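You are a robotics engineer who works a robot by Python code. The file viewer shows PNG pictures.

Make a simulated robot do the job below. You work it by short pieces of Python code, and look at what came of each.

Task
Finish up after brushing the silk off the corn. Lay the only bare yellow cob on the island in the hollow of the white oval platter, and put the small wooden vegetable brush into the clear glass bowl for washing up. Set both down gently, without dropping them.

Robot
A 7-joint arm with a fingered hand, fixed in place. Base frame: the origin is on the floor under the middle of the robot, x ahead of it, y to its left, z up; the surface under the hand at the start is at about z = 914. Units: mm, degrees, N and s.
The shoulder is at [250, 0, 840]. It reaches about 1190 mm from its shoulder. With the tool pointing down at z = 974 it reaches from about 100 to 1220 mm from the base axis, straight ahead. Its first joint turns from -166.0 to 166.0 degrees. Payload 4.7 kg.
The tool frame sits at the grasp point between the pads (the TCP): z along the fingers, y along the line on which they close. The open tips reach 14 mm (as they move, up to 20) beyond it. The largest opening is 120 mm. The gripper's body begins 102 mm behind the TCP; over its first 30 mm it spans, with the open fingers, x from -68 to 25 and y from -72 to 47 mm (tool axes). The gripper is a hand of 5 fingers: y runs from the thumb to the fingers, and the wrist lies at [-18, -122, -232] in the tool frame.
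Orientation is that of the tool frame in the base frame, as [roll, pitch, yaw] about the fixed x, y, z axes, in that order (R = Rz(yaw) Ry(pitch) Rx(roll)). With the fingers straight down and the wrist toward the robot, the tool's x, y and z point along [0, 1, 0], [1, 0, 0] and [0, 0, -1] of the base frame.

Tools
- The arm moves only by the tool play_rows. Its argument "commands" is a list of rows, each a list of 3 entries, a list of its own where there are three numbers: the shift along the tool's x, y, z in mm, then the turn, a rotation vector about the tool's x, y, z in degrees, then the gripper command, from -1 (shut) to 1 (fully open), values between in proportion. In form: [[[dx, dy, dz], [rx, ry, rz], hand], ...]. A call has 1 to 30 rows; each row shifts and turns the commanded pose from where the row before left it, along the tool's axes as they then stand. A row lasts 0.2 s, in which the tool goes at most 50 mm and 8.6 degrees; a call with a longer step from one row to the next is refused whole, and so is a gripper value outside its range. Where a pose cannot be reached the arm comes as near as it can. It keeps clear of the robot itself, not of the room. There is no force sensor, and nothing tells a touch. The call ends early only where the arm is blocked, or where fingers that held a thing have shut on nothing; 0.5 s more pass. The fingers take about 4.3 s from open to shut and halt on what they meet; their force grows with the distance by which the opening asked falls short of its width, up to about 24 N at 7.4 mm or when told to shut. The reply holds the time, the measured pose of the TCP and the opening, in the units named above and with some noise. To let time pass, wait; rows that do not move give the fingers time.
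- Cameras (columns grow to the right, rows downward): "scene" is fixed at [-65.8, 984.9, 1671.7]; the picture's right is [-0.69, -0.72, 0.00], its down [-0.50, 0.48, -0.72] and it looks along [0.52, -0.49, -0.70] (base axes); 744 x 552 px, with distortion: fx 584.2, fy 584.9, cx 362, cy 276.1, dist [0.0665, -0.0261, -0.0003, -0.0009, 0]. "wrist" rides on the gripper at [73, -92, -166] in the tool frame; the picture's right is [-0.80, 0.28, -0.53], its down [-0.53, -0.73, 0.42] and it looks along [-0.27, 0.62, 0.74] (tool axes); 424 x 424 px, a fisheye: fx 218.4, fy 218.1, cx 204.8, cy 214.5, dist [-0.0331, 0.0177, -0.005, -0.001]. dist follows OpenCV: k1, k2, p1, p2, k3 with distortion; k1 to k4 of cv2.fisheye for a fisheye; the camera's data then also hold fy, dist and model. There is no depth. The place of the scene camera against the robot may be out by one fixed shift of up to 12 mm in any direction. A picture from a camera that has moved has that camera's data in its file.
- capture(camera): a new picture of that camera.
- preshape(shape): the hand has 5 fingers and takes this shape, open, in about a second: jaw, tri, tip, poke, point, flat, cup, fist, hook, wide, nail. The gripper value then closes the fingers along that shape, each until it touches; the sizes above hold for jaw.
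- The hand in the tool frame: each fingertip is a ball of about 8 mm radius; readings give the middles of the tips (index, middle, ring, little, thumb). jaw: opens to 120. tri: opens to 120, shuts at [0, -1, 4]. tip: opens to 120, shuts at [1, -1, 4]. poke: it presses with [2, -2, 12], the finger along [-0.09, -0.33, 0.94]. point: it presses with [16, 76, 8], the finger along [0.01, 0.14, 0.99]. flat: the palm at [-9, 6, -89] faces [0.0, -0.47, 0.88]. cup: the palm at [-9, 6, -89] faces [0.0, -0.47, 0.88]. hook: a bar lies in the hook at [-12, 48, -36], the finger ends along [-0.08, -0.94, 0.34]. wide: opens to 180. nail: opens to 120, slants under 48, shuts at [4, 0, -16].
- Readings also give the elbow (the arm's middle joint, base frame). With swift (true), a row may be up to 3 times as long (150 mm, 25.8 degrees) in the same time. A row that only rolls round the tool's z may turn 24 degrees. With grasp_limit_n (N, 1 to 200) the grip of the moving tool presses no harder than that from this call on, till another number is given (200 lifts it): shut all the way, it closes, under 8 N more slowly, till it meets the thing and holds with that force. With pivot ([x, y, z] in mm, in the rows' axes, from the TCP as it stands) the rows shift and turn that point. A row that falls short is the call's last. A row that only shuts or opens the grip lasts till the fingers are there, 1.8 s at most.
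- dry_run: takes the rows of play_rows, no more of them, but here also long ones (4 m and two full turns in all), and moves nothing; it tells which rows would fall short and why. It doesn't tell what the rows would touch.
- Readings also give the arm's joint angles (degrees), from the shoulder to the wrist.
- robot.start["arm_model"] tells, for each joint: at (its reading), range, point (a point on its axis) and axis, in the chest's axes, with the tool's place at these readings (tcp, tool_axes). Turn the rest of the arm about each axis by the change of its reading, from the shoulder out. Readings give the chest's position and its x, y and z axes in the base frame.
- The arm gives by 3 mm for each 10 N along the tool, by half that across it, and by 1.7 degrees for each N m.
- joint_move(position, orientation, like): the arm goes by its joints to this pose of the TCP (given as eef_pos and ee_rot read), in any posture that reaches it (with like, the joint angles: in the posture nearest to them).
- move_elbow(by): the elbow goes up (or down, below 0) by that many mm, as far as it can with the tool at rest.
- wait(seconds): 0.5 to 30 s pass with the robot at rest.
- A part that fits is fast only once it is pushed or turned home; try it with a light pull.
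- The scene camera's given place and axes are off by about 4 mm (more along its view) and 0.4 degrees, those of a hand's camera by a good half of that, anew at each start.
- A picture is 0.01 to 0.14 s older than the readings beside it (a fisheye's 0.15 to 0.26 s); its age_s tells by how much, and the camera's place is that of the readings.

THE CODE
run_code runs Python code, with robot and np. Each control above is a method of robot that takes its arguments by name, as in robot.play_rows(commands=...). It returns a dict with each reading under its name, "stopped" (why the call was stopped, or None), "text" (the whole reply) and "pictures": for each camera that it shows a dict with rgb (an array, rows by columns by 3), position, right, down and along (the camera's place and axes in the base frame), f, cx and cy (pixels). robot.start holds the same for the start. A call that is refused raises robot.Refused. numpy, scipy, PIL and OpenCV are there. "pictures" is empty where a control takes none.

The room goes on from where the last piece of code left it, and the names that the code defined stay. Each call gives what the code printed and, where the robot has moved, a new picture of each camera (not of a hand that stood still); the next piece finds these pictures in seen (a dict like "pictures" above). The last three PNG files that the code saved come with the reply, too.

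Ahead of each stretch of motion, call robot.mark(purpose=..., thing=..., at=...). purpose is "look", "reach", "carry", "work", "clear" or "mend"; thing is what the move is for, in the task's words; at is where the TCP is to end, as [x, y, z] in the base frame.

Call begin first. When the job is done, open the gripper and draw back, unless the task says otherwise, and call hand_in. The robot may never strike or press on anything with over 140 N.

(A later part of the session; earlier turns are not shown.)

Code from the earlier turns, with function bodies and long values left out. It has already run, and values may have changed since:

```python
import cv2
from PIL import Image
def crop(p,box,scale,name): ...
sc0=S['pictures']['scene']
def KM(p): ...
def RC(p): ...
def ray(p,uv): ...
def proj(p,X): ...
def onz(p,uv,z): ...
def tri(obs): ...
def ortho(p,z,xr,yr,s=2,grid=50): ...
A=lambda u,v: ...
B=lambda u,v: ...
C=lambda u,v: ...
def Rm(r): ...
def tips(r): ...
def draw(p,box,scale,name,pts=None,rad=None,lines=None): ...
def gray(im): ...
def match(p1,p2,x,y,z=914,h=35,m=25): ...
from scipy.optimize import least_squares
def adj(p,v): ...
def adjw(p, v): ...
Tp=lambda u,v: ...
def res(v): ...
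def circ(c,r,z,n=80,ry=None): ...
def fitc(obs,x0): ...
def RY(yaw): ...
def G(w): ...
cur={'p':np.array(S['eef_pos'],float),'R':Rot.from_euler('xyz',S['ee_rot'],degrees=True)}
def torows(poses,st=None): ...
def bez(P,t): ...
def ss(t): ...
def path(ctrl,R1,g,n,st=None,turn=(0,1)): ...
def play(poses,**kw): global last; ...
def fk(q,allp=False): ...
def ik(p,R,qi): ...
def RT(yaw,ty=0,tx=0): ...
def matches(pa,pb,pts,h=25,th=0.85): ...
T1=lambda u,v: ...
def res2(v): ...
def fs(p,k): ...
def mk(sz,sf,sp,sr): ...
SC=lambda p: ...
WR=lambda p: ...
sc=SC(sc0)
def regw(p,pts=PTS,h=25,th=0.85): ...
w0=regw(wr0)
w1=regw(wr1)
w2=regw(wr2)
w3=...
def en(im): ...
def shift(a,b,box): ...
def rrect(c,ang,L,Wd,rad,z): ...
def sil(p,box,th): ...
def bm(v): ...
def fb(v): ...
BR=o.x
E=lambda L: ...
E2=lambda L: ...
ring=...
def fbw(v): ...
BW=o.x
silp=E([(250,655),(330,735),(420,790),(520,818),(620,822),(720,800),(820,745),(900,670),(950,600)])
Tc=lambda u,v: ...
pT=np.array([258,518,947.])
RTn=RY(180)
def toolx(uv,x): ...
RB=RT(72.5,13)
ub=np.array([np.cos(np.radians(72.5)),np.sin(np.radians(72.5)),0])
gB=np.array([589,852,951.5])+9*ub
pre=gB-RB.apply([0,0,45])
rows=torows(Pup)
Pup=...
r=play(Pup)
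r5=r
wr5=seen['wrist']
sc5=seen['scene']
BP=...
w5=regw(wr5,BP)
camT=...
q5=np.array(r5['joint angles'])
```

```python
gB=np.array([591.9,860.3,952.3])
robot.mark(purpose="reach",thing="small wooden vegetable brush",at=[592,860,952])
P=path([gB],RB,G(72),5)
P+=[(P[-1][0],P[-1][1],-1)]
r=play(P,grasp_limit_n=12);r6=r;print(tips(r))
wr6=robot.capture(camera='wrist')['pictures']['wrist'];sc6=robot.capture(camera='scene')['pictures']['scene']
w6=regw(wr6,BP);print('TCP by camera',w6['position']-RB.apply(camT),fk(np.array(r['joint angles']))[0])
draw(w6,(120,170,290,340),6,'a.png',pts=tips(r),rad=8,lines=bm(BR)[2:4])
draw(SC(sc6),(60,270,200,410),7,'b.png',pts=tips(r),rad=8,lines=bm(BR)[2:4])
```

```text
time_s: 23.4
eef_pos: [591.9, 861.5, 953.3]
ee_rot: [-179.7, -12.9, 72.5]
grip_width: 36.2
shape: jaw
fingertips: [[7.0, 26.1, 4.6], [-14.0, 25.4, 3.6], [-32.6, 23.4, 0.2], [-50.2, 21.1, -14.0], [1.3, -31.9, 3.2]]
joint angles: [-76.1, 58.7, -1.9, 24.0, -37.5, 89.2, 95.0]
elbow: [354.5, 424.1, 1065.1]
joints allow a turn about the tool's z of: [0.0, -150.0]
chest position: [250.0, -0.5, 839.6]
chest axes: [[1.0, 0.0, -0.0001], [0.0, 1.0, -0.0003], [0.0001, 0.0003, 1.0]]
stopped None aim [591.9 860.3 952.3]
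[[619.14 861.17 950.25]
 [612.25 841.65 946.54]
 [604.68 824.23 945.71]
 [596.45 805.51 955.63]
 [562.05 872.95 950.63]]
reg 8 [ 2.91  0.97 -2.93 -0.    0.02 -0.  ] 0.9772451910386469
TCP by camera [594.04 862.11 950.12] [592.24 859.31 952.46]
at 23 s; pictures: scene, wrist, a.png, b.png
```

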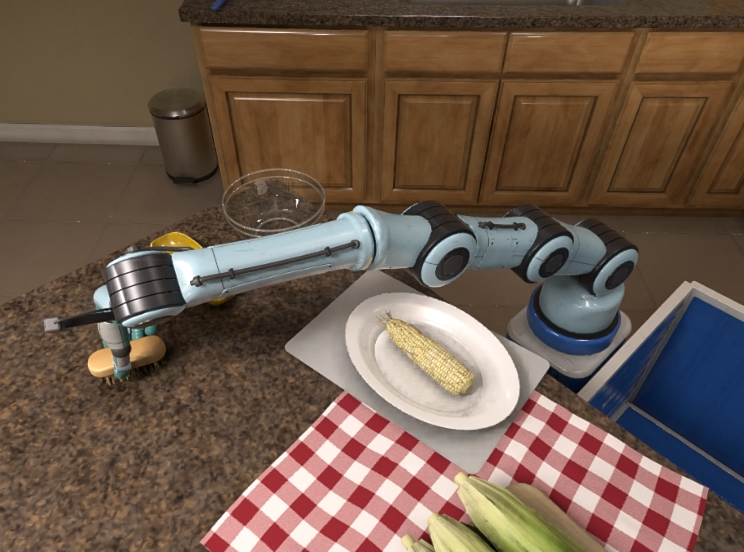

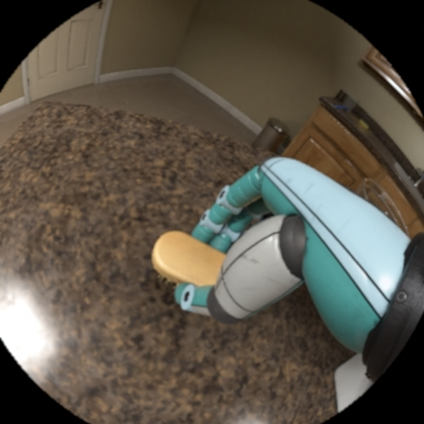

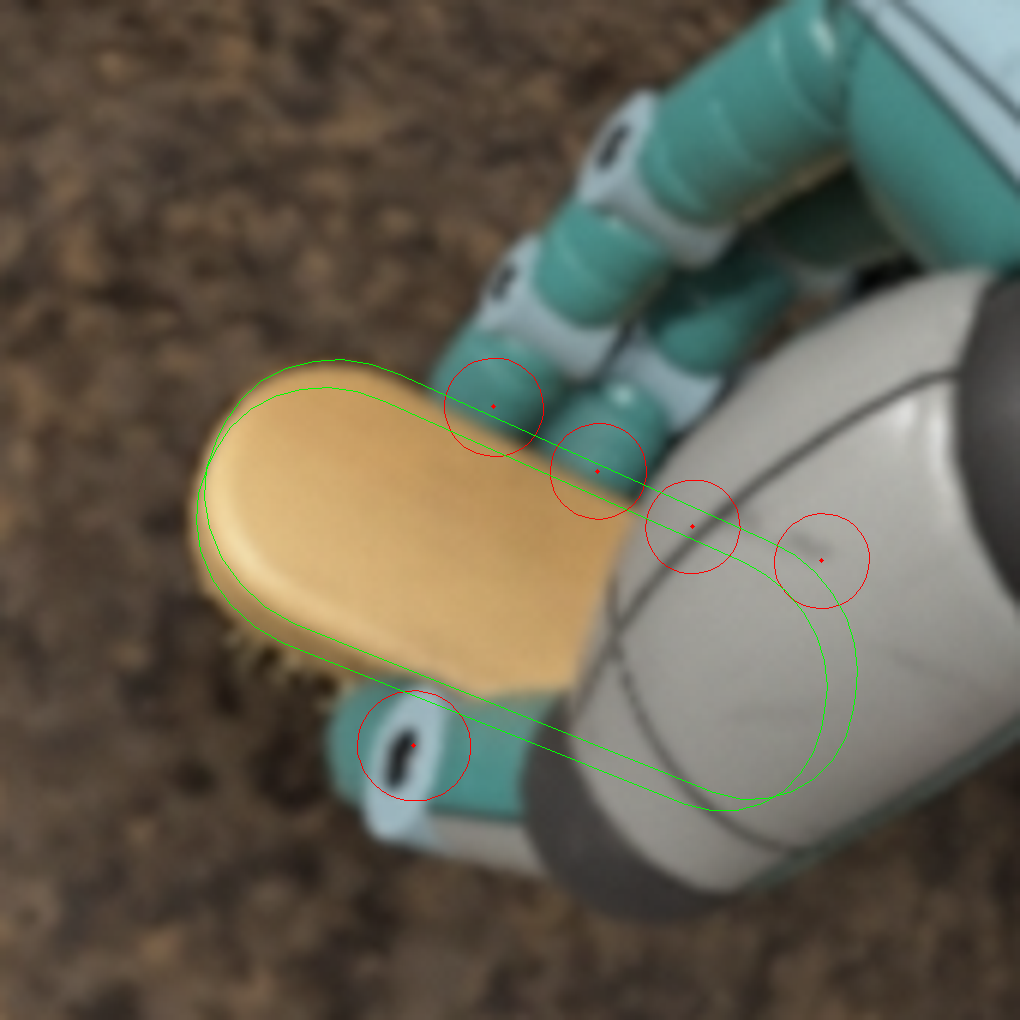

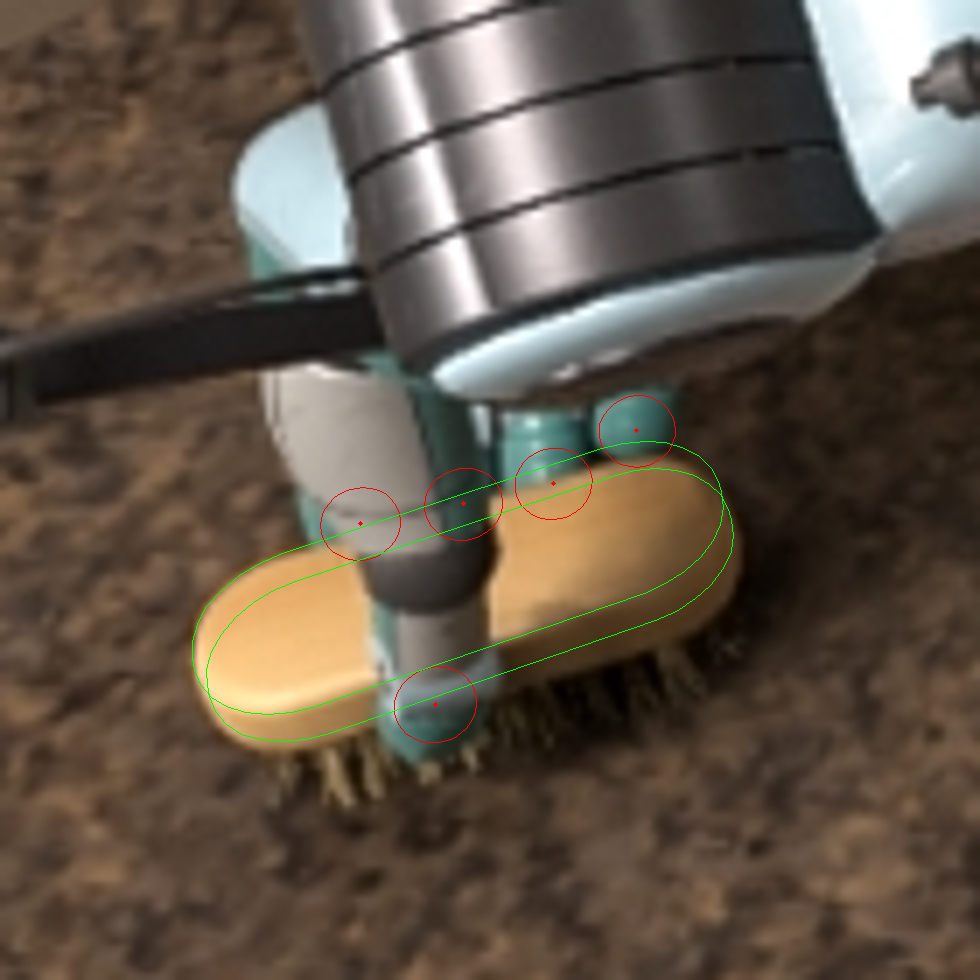

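```python
tB=np.array([696.5,491.5,1025])
P=path([gB+[-8,-28,75],(600,720,1085),(696.5,491.5,1135),(696.5,491.5,1090),tB],RB,-1,21)
for p,R,g in P: print(p,round(np.linalg.norm((p-64*ub)[:2]-BW[:2])),round(np.linalg.norm((p+46*ub)[:2]-BW[:2])),round(p[2]-38))
d=robot.dry_run(commands=torows(P))['text'];print(d)
assert 'every row is in reach' in d
robot.mark(purpose="carry",thing="small wooden vegetable brush",at=[696,492,958])
r=play(P);r7=r
```

```text
[591.6  859.16 955.2 ] 336 428 917
[590.94 855.38 963.31] 333 424 925
[590.46 847.97 975.42] 326 417 937
[590.88 836.03 989.95] 315 405 952
[ 592.78  819.36 1005.4 ] 299 389 967
[ 596.41  798.39 1020.68] 278 367 983
[ 601.74  773.88 1035.19] 254 342 997
[ 608.61  746.63 1048.59] 227 314 1011
[ 616.8   717.38 1060.66] 197 284 1023
[ 626.03  686.85 1071.21] 166 252 1033
[ 636.04  655.69 1080.07] 134 220 1042
[ 646.57  624.53 1086.97] 103 187 1049
[ 657.31  594.02 1091.57] 74 155 1054
[ 667.97  564.83 1093.33] 49 125 1055
[ 678.17  537.8  1091.3 ] 35 97 1053
[ 687.22  514.52 1083.7 ] 40 74 1046
[ 693.51  498.78 1068.81] 50 60 1031
[ 695.94  492.83 1051.25] 55 55 1013
[ 696.45  491.62 1037.11] 56 54 999
[ 696.5   491.5  1028.13] 56 54 990
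[ 696.5  491.5 1025. ] 56 54 987
every row is in reach
fingertips at the last pose, as now bent (base frame): [[723.0, 492.0, 1021.0], [716.0, 472.0, 1017.0], [709.0, 454.0, 1017.0], [700.0, 435.0, 1027.0], [666.0, 503.0, 1021.0]]
time_s: 28.1
eef_pos: [696.2, 493.1, 1023.0]
ee_rot: [-179.7, -12.9, 72.5]
grip_width: 34.8
shape: jaw
fingertips: [[6.6, 25.0, 5.4], [-13.5, 25.4, 5.1], [-32.6, 23.4, 0.2], [-50.4, 21.5, -14.0], [-0.1, -31.7, 4.5]]
joint angles: [-56.3, 0.5, 19.5, 82.5, -37.3, 60.0, 92.1]
elbow: [317.2, 105.3, 1298.9]
joints allow a turn about the tool's z of: [100.0, -50.0]
chest position: [250.0, -0.6, 839.6]
chest axes: [[1.0, -0.0001, -0.0001], [0.0001, 1.0, -0.0001], [0.0001, 0.0001, 1.0]]
stopped None aim [ 696.5  491.5 1025. ]
at 28 s; pictures: scene, wrist
```

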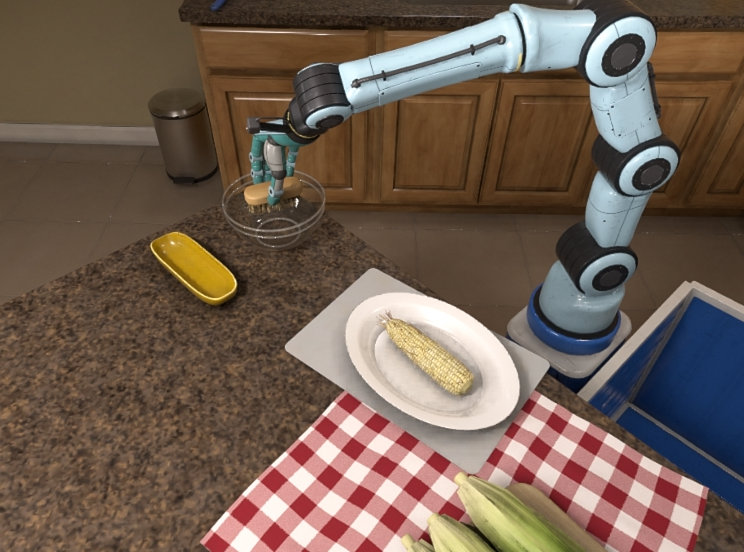

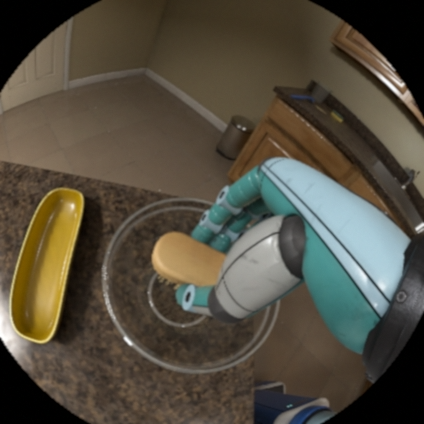

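```python
wr7=robot.capture(camera='wrist')['pictures']['wrist'];sc7=robot.capture(camera='scene')['pictures']['scene']
WP=[(560,430),(550,480),(600,590),(700,760),(780,760),(820,590),(650,760),(820,750),(530,450),(570,560),(790,595)]
w7=regw(wr7,WP,20);tc7=w7['position']-RB.apply(camT);print('TCP by camera',tc7)
BL=[circ(BW,BW[3+2*i],BW[2+2*i]) for i in range(3)]
b7=BR.copy();b7[:2]+=tc7[:2]-[594,862.1]+np.array([-2.9,.9]);b7[2]-=2.5;b7[6:]+=tc7[2]-950.5;print(b7)
draw(w7,(90,180,300,390),5,'a.png',lines=BL+bm(b7)[2:4])
draw(SC(sc7),(210,120,340,265),7,'b.png',lines=BL+bm(b7)[2:4])
draw(SC(sc7),(210,120,340,265),7,'c.png')
print(shift(wr6,wr7,(155,235,185,275)))
```

```text
reg 7 [ 1.28  0.   -0.76  0.03 -0.01 -0.16] 1.280126830511108
TCP by camera [ 697.32  492.85 1022.29]
[ 689.56  483.84   69.85  110.16   45.47   21.12 1010.36 1028.1 ]
(-1.0, 2.125, 0.94)
at 28 s; pictures: a.png, b.png, c.png
```

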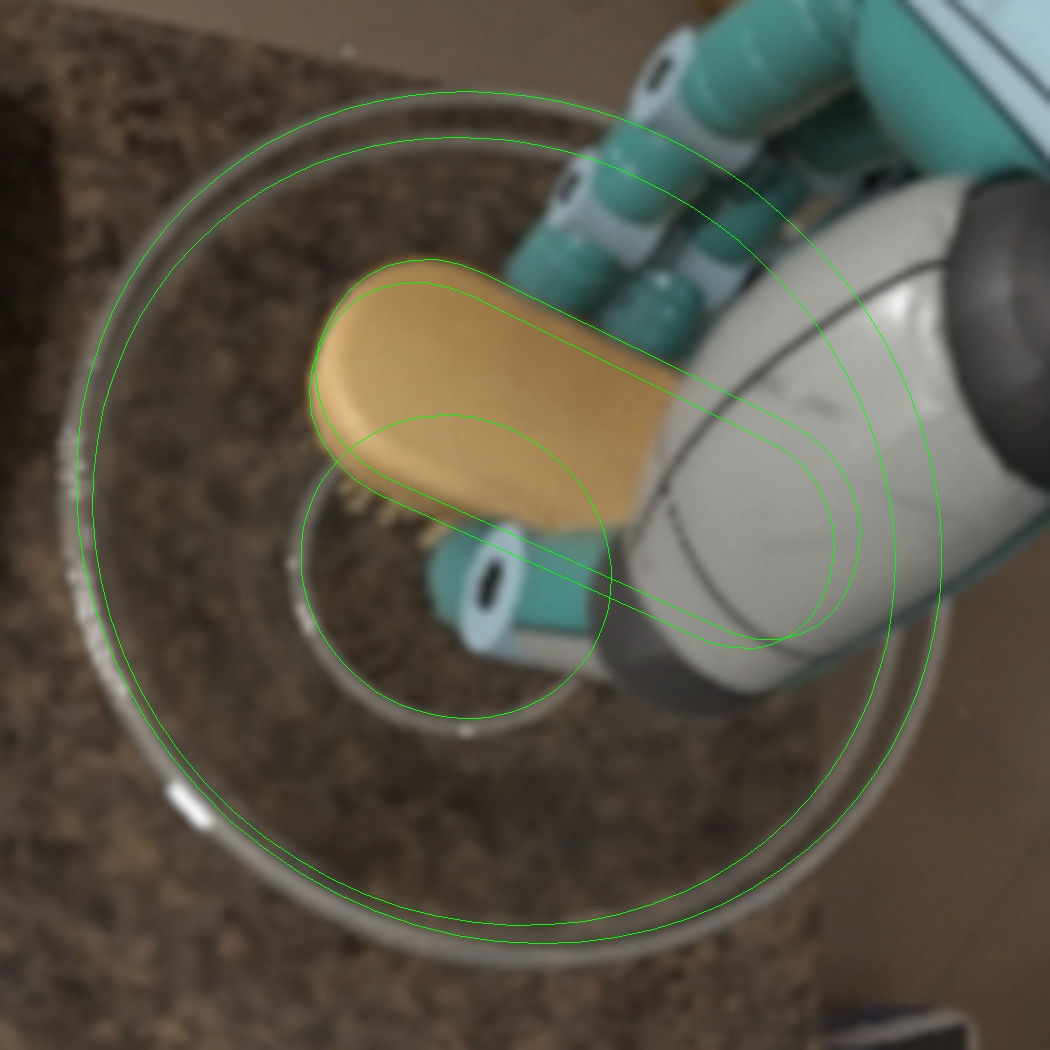

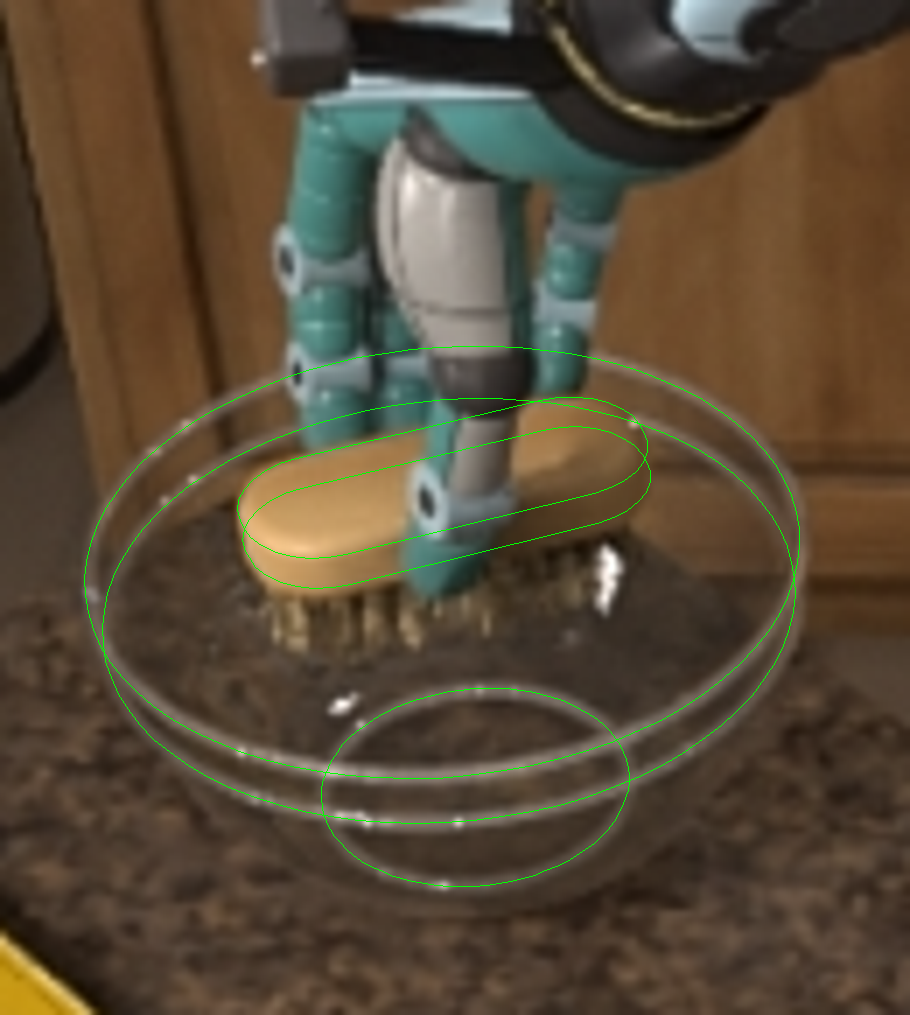

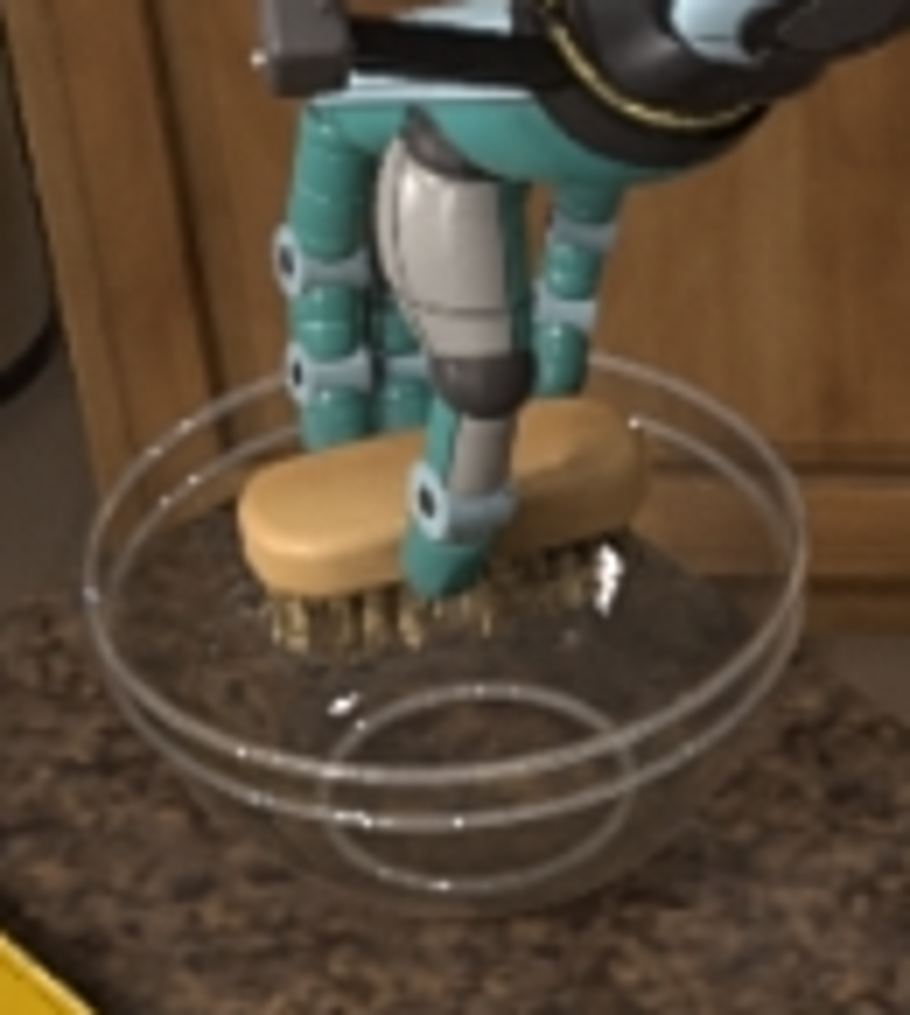

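```python
E7=lambda L:[(90+(u+.5)/5-.5,180+(v+.5)/5-.5) for u,v in L]
ring[0].append((w7,E7([(470,97),(300,128),(165,230),(66,440),(80,600),(187,808),(350,922),(540,961),(750,906),(890,770),(945,620)])))
ring[1].append((w7,E7([(450,143),(300,175),(180,268),(895,660),(790,845)])))
ring[2].append((w7,E7([(294,562),(304,620),(466,731),(320,490),(560,699),(370,700)])))
o=least_squares(fbw,BW,loss='soft_l1');BW=o.x;print(BW,np.std(o.fun))
for z in range(914,950,4): print(z,np.linalg.norm(onz(sc,silp,z)[:,:2]-BW[:2],axis=1).min().round(1))
# brush bristle ends, assuming they lie 17 mm on the thumb side of the brush's axis
u7=np.array([np.cos(np.radians(b7[2])),np.sin(np.radians(b7[2])),0]);n7=np.array([u7[1],-u7[0],0]);c7=np.r_[b7[:2],0]
def onpl(p,uv,c,n):
    d=ray(p,uv)[0];return p['position']+d*((c-p['position'])@n)/(d@n)
for u,v in[(280,645),(302,650),(375,645),(415,645),(485,633),(575,605)]:
    X=onpl(sc,(210+(u+.5)/7-.5,120+(v+.5)/7-.5),c7-17*n7,n7);print(((X-c7)@u7).round(1),X[2].round(1))
c0=np.r_[BR[:2],0];n0=np.array([ub[1],-ub[0],0])
for u,v in[(250,550),(330,530),(420,490),(540,450),(595,430)]:
    X=onpl(sc,(75+(u+.5)/7-.5,305+(v+.5)/7-.5),c0-17*n0,n0);print('on table',((X-c0)@ub).round(1),X[2].round(1))
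```

```text
[ 689.61  485.7  1001.02   95.24  984.16   93.39  918.09   43.57] 1.127784649978555
914 52.6
918 56.8
922 60.3
926 63.6
930 67.1
934 70.2
938 72.5
942 75.0
946 77.8
53.5 995.9
48.0 992.5
28.6 988.2
17.9 984.9
-1.5 983.0
-27.2 984.7
on table 35.8 913.6
on table 19.8 910.9
on table -0.1 913.6
on table -25.9 912.7
on table -38.1 912.9
at 28 s; pictures: none, as the robot has not moved
```

```python
robot.mark(purpose="carry",thing="small wooden vegetable brush",at=[697,492,962])
zs=(1020,1009,996,984,975,969,965.5,963.3,961.5)
P=[(np.array([696.5+0.4*min(1,(i+1)/3),491.5+0.8*min(1,(i+1)/3),z]),RB,-1) for i,z in enumerate(zs)]
r=play(P);r8=r
wr8=robot.capture(camera='wrist')['pictures']['wrist'];sc8=robot.capture(camera='scene')['pictures']['scene']
w8=regw(wr8,WP,20,0.8);tc8=w8['position']-RB.apply(camT);print('TCP by camera',tc8)
print(shift(wr7,wr8,(150,230,185,280)),shift(wr7,wr8,(176,284,200,312)),shift(wr7,wr8,(190,215,225,250)))
BL=[circ(BW,BW[3+2*i],BW[2+2*i]) for i in range(3)]
b8=b7.copy();b8[:2]+=[.4,.8];b8[6:]-=63.5
draw(SC(sc8),(210,140,340,265),7,'b.png',lines=BL+bm(b8)[2:4])
draw(SC(sc8),(210,140,340,265),7,'c.png')
Image.fromarray(np.hstack([cv2.resize(p['rgb'][190:340,110:270],None,fx=4.5,fy=4.5,interpolation=cv2.INTER_CUBIC) for p in(wr7,wr8)])).save('a.png')
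```

```text
time_s: 30.4
eef_pos: [696.6, 492.9, 959.6]
ee_rot: [-179.7, -12.9, 72.5]
grip_width: 34.7
shape: jaw
fingertips: [[6.6, 25.0, 5.4], [-13.5, 25.4, 5.1], [-32.6, 23.4, 0.2], [-50.4, 21.5, -14.0], [-0.1, -31.7, 4.5]]
joint angles: [-56.3, -0.2, 23.6, 86.5, -40.3, 54.2, 97.7]
elbow: [327.5, 108.6, 1290.3]
joints allow a turn about the tool's z of: [100.0, -40.0]
chest position: [250.0, -0.6, 839.6]
chest axes: [[1.0, 0.0, -0.0001], [0.0, 1.0, -0.0001], [0.0001, 0.0001, 1.0]]
stopped None aim [696.9 492.3 961.5]
reg 1 [ 3.11 -0.44 -0.27 -0.   -0.02 -0.  ] 1.036265072950505
TCP by camera [697.44 492.9  960.49]
(0.375, -0.25, 0.98) (-0.125, 0.0, 0.99) (0.125, 0.0, 0.99)
at 30 s; pictures: scene, wrist, b.png, c.png, a.png
```

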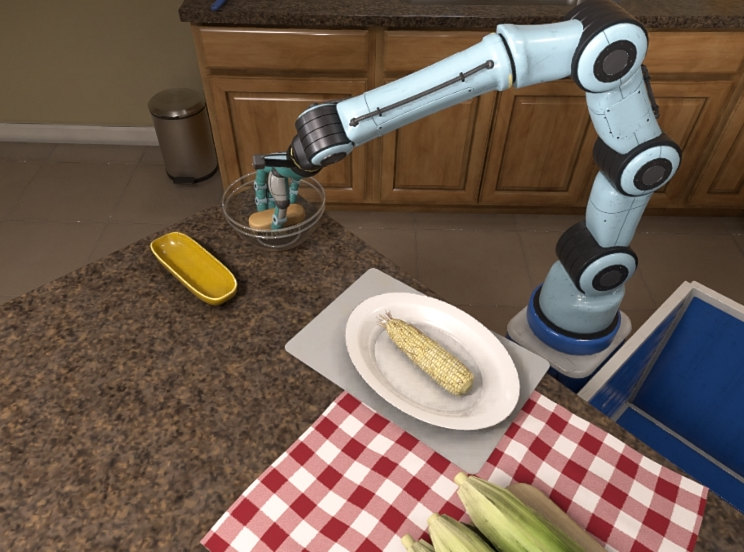

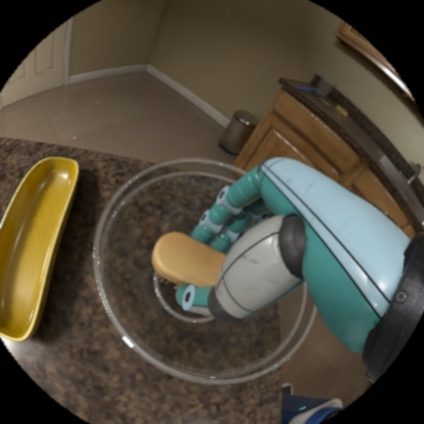

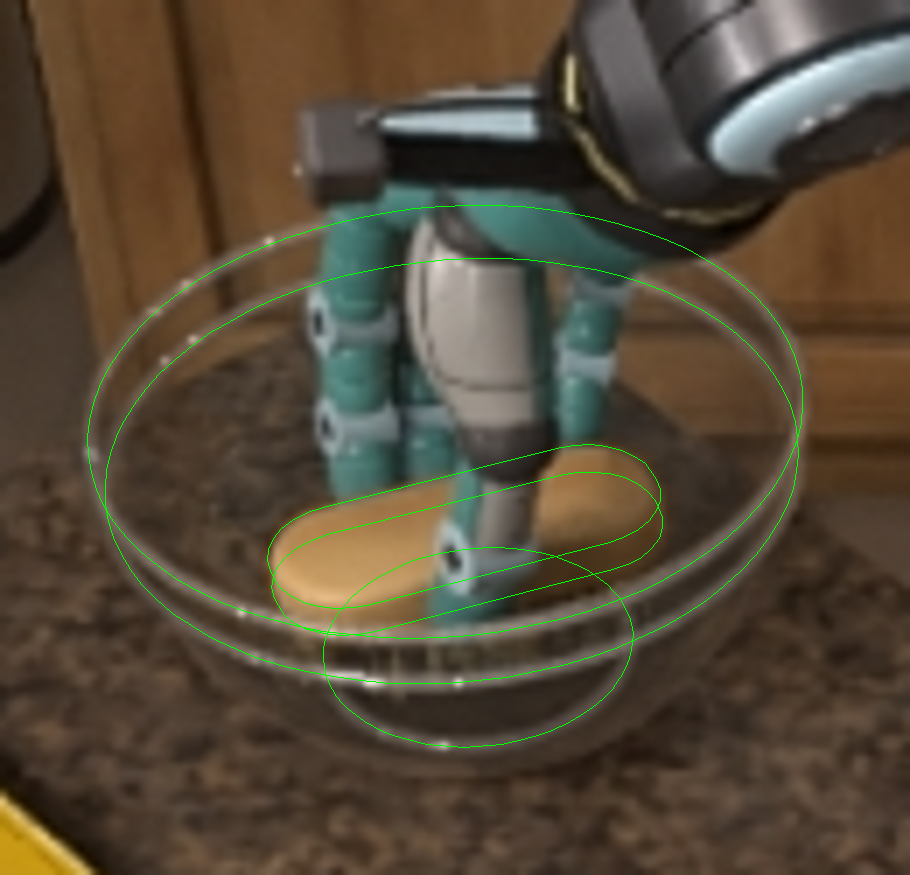

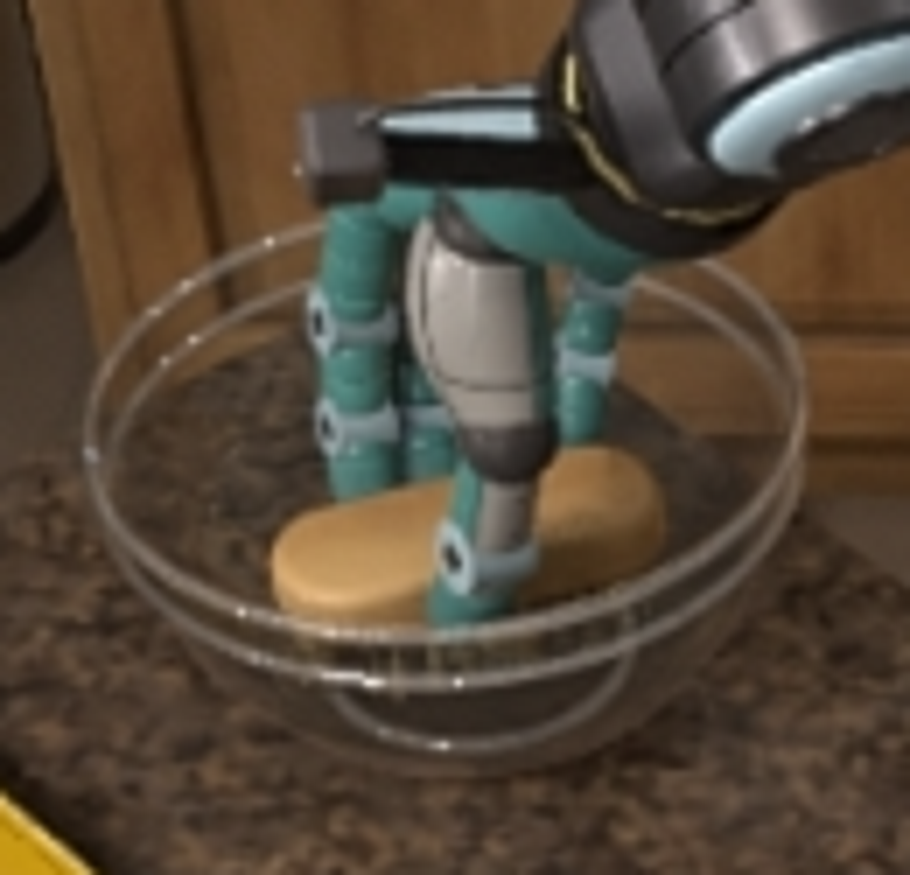

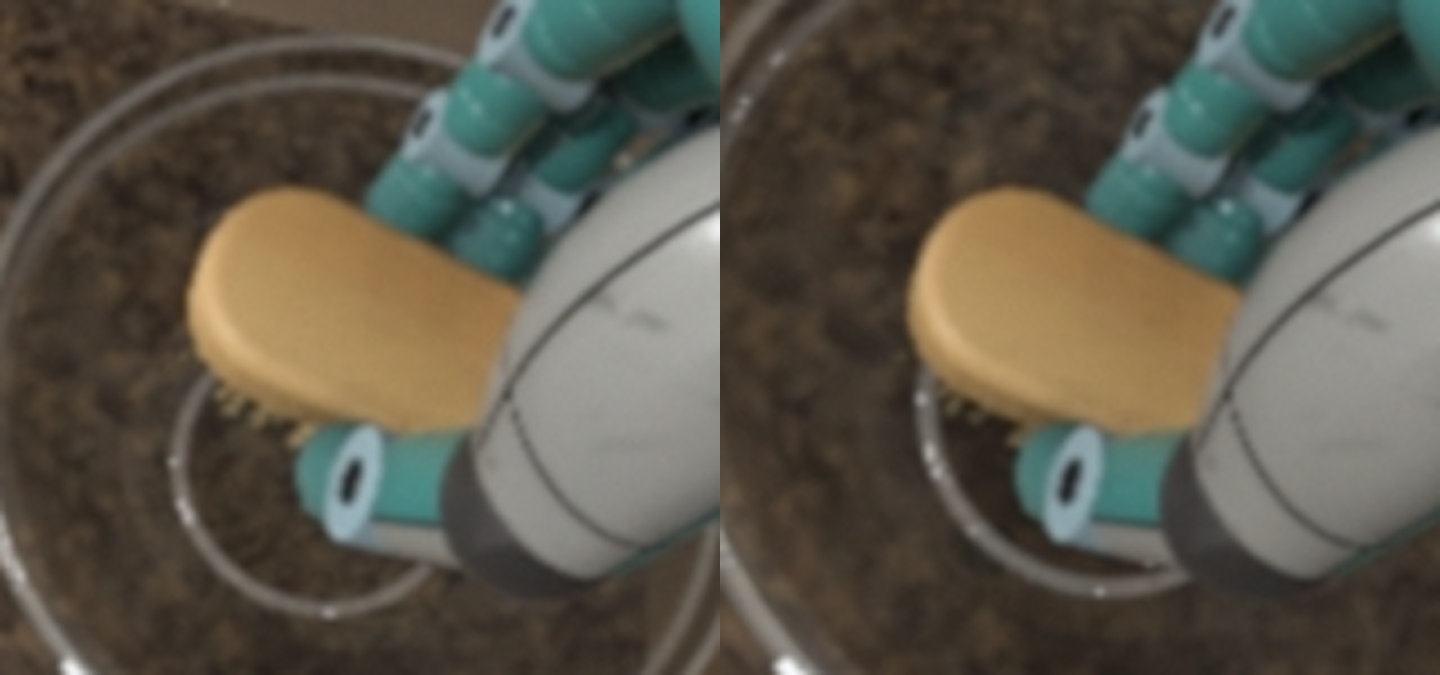

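```python
P=[(np.array([696.9,492.3,z]),RB,-1) for z in(960.2,959)]
r=play(P);r9=r
wr9=robot.capture(camera='wrist')['pictures']['wrist'];sc9=robot.capture(camera='scene')['pictures']['scene']
print(shift(wr8,wr9,(150,230,185,280)),shift(wr8,wr9,(176,284,200,312)),shift(wr8,wr9,(190,215,225,250)))
print('scene brush',shift(sc8,sc9,(248,210,270,226)),shift(sc8,sc9,(289,203,307,219)),'hand',shift(sc8,sc9,(252,153,300,172)),'bowl',shift(sc8,sc9,(220,175,245,225)))
Image.fromarray(np.hstack([cv2.resize(p['rgb'][190:340,110:270],None,fx=4.5,fy=4.5,interpolation=cv2.INTER_CUBIC) for p in(wr8,wr9)])).save('a.png')
```

```text
time_s: 31.0
eef_pos: [695.4, 492.7, 958.3]
ee_rot: [-179.7, -12.9, 72.5]
grip_width: 35.2
shape: jaw
fingertips: [[6.6, 25.0, 5.4], [-13.5, 25.4, 5.1], [-32.6, 23.4, 0.2], [-50.4, 21.5, -14.0], [-0.1, -31.7, 4.5]]
joint angles: [-56.3, -0.1, 23.7, 86.5, -40.4, 54.0, 97.8]
elbow: [323.3, 115.1, 1287.7]
joints allow a turn about the tool's z of: [100.0, -40.0]
chest position: [250.0, -0.6, 839.6]
chest axes: [[1.0, 0.0, -0.0001], [0.0, 1.0, -0.0001], [0.0001, 0.0001, 1.0]]
stopped None aim [696.9 492.3 959. ]
(0.125, 0.0, 1.0) (0.0, 0.0, 1.0) (0.0, 0.0, 1.0)
scene brush (0.0, 0.625, 1.0) (0.125, 0.5, 0.99) hand (0.0, 0.875, 0.99) bowl (0.0, 0.0, 1.0)
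at 31 s; pictures: scene, wrist, a.png
```

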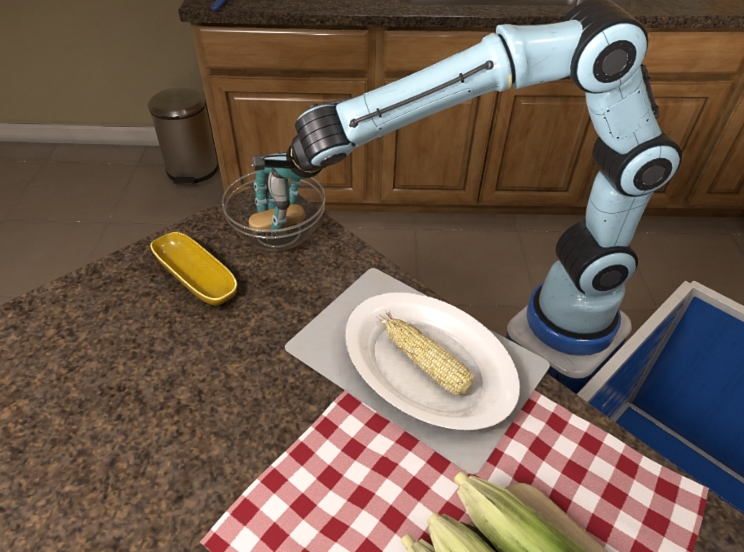

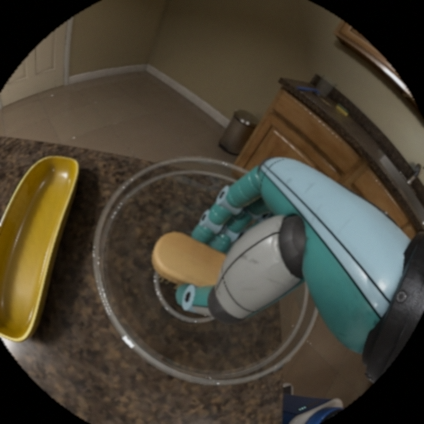

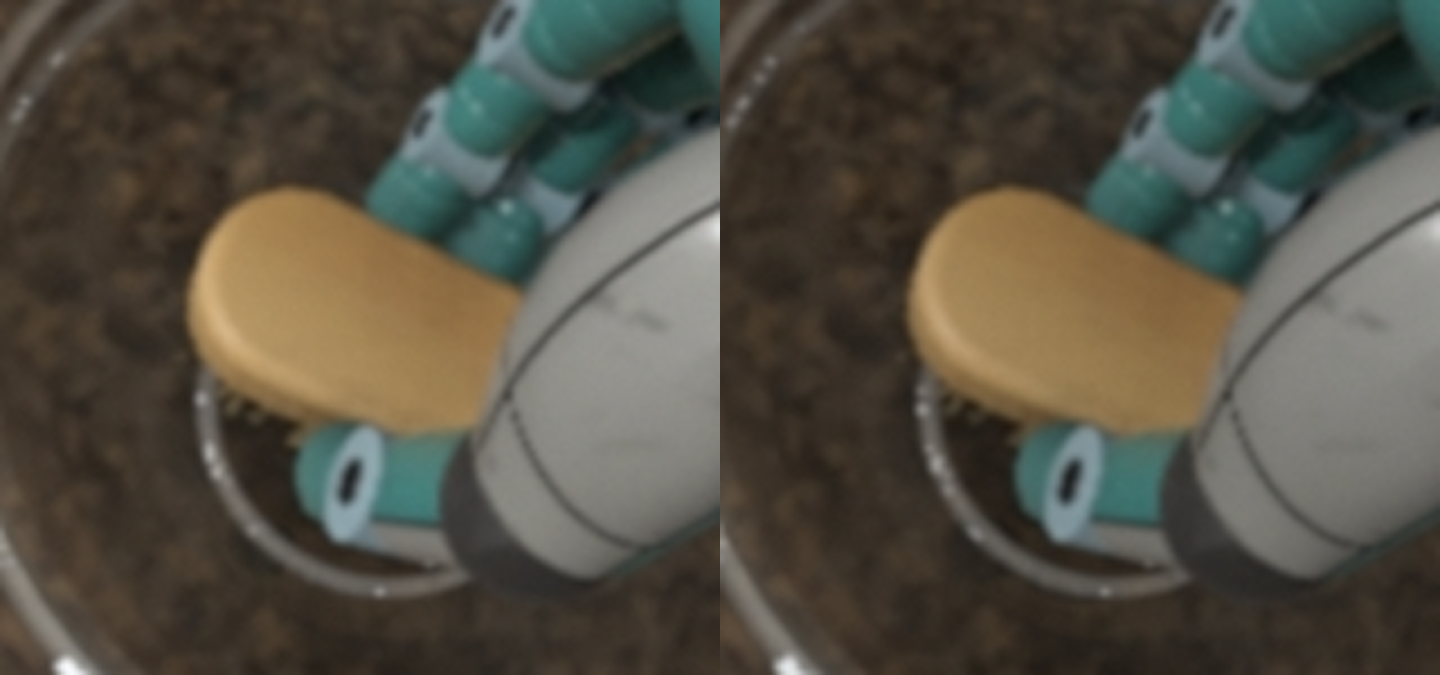

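```python
robot.mark(purpose="carry",thing="small wooden vegetable brush",at=[697,492,956])
P=[(np.array([696.9,492.3,z]),RB,-1) for z in(957.4,956)]
r=play(P);r10=r
wr10=robot.capture(camera='wrist')['pictures']['wrist'];sc10=robot.capture(camera='scene')['pictures']['scene']
print(shift(wr9,wr10,(150,230,185,280)),shift(wr9,wr10,(176,284,200,312)),shift(wr9,wr10,(190,215,225,250)))
print('scene brush',shift(sc9,sc10,(248,210,270,226)),shift(sc9,sc10,(289,203,307,219)),'hand',shift(sc9,sc10,(252,153,300,172)),'bowl',shift(sc9,sc10,(220,175,245,225)))
print('dish in wrist',shift(wr8,wr9,(30,150,85,200)),shift(wr9,wr10,(30,150,85,200)))
```

```text
time_s: 31.7
eef_pos: [695.7, 492.4, 957.8]
ee_rot: [-179.7, -12.9, 72.6]
grip_width: 35.7
shape: jaw
fingertips: [[6.6, 25.0, 5.4], [-13.0, 23.9, 4.9], [-32.6, 23.4, 0.2], [-50.4, 21.5, -14.0], [0.8, -31.8, 4.2]]
joint angles: [-56.2, -0.1, 23.7, 86.6, -40.4, 53.9, 97.8]
elbow: [328.2, 111.1, 1290.5]
joints allow a turn about the tool's z of: [100.0, -40.0]
chest position: [249.9, -0.6, 839.6]
chest axes: [[1.0, 0.0, 0.0001], [0.0, 1.0, 0.0], [-0.0001, 0.0, 1.0]]
stopped None aim [696.9 492.3 956. ]
(0.0, -0.25, 1.0) (-0.375, -0.125, 0.99) (-0.125, -0.125, 1.0)
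scene brush (0.0, 0.0, 1.0) (0.0, 0.0, 0.99) hand (0.125, 0.25, 0.99) bowl (0.0, 0.0, 1.0)
dish in wrist (-0.125, -1.0, 1.0) (0.0, -0.75, 1.0)
at 32 s; pictures: scene, wrist
```

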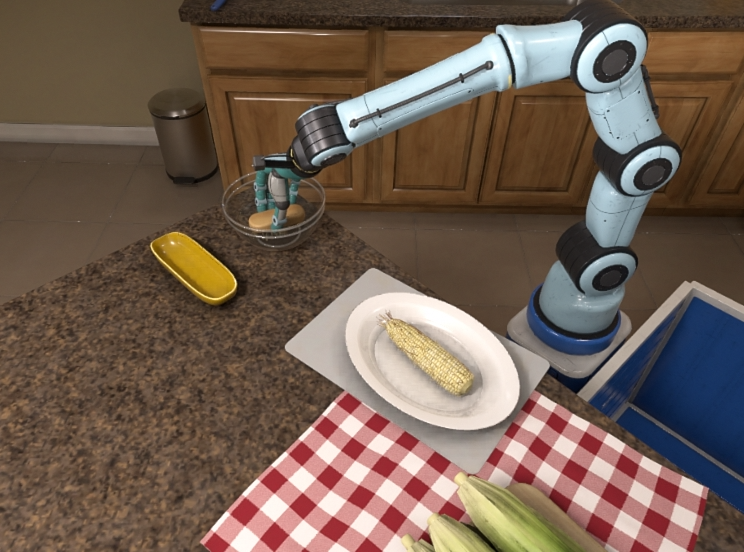

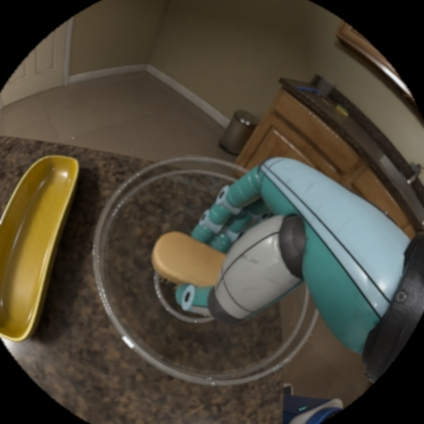

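```python
robot.mark(purpose="clear",thing="small wooden vegetable brush",at=[620,485,1160])
P0=[(cur['p'],RB,G(60))]
P=path([(692,493.5,1000),(693,493,1080),(690,492,1135),(620,485,1160)],RB,G(60),16)
P=[(p,R,G(60) if p[2]<1030 else 1) for p,R,g in P]
r=play(P0+P)
scF=robot.capture(camera='scene')['pictures']['scene'];wrF=robot.capture(camera='wrist')['pictures']['wrist']
print('bowl',shift(sc0,scF,(220,175,245,225)),'dish',shift(sc0,scF,(150,230,240,305)),'platter',shift(sc0,scF,(480,340,550,435)))
crop(scF,(200,150,540,440),3.5,'a.png')
crop(wrF,(40,140,300,400),4,'b.png')
```

```text
time_s: 36.5
eef_pos: [619.9, 485.1, 1159.0]
ee_rot: [-179.9, -12.9, 72.6]
grip_width: 113.5
shape: jaw
fingertips: [[7.2, 67.8, 4.9], [-13.0, 68.2, 5.5], [-32.7, 69.0, 1.0], [-50.1, 63.1, -19.7], [0.1, -69.1, 2.1]]
joint angles: [-63.0, -1.6, 12.6, 75.6, -35.3, 76.6, 88.1]
elbow: [284.7, 72.0, 1317.5]
joints allow a turn about the tool's z of: [60.0, -190.0]
chest position: [250.0, -0.6, 839.6]
chest axes: [[1.0, 0.0, -0.0001], [0.0, 1.0, -0.0001], [0.0001, 0.0001, 1.0]]
stopped None aim [ 620.  485. 1160.]
bowl (0.0, 0.0, 1.0) dish (0.0, 0.0, 1.0) platter (0.0, 0.0, 0.99)
at 38 s; pictures: scene, wrist, a.png, b.png
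```

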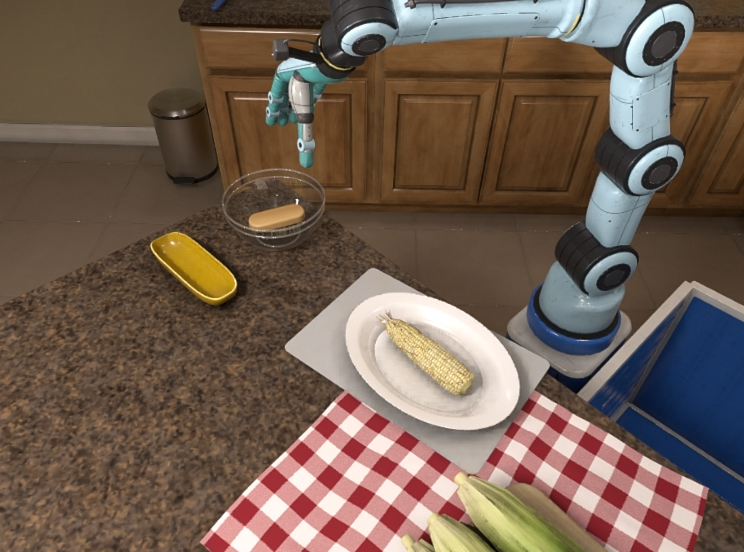

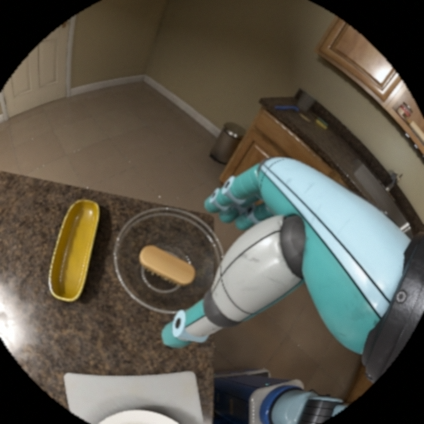

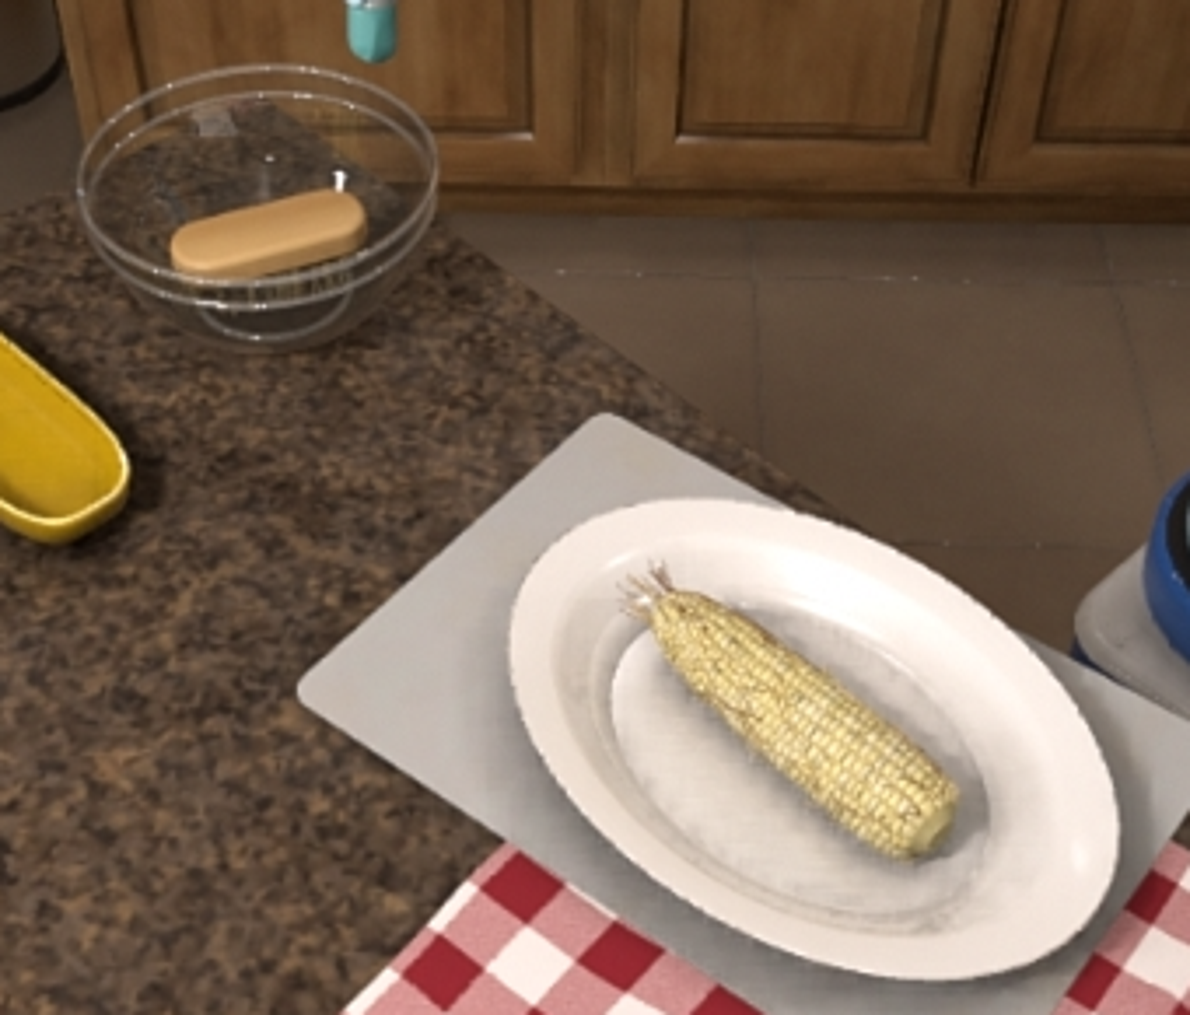

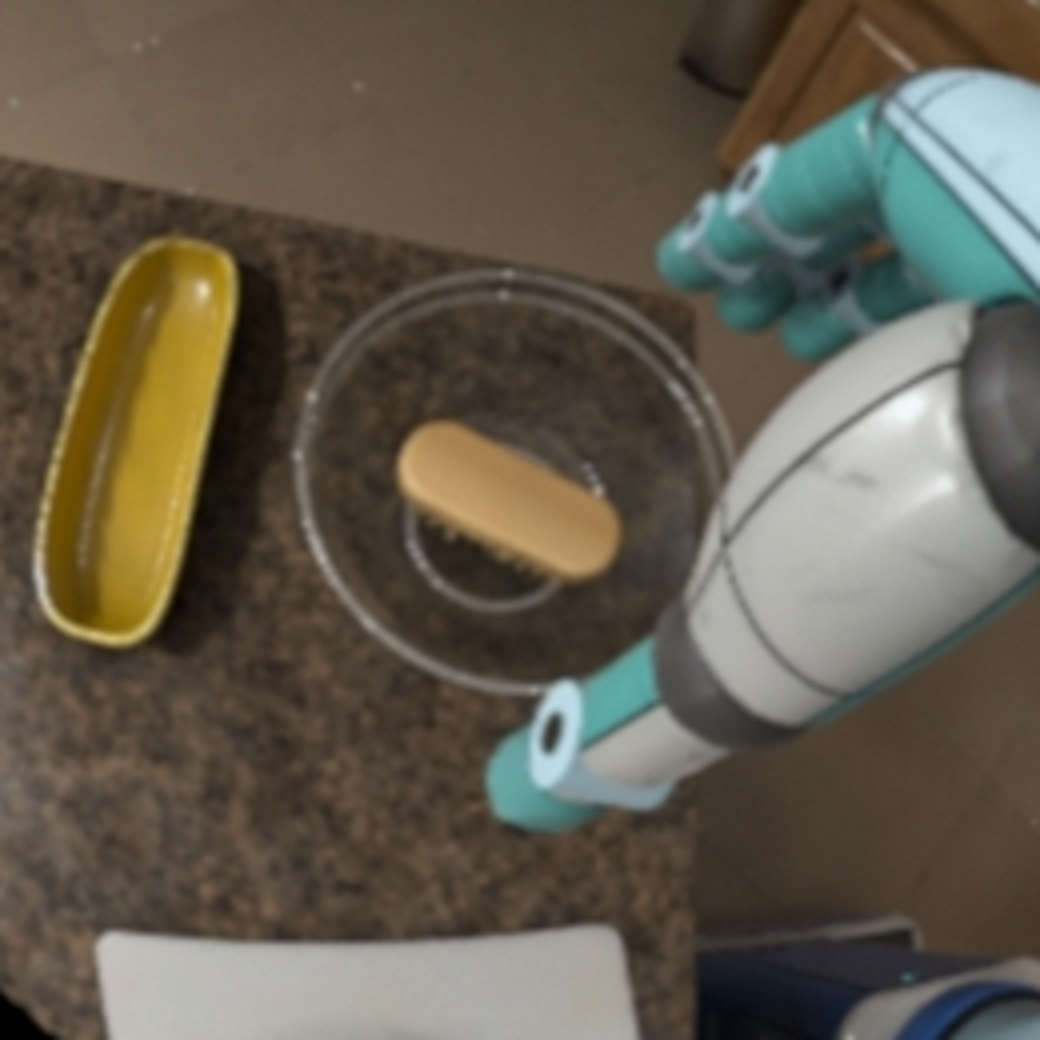

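Request:
hand_in()

```text
Handed in.
```

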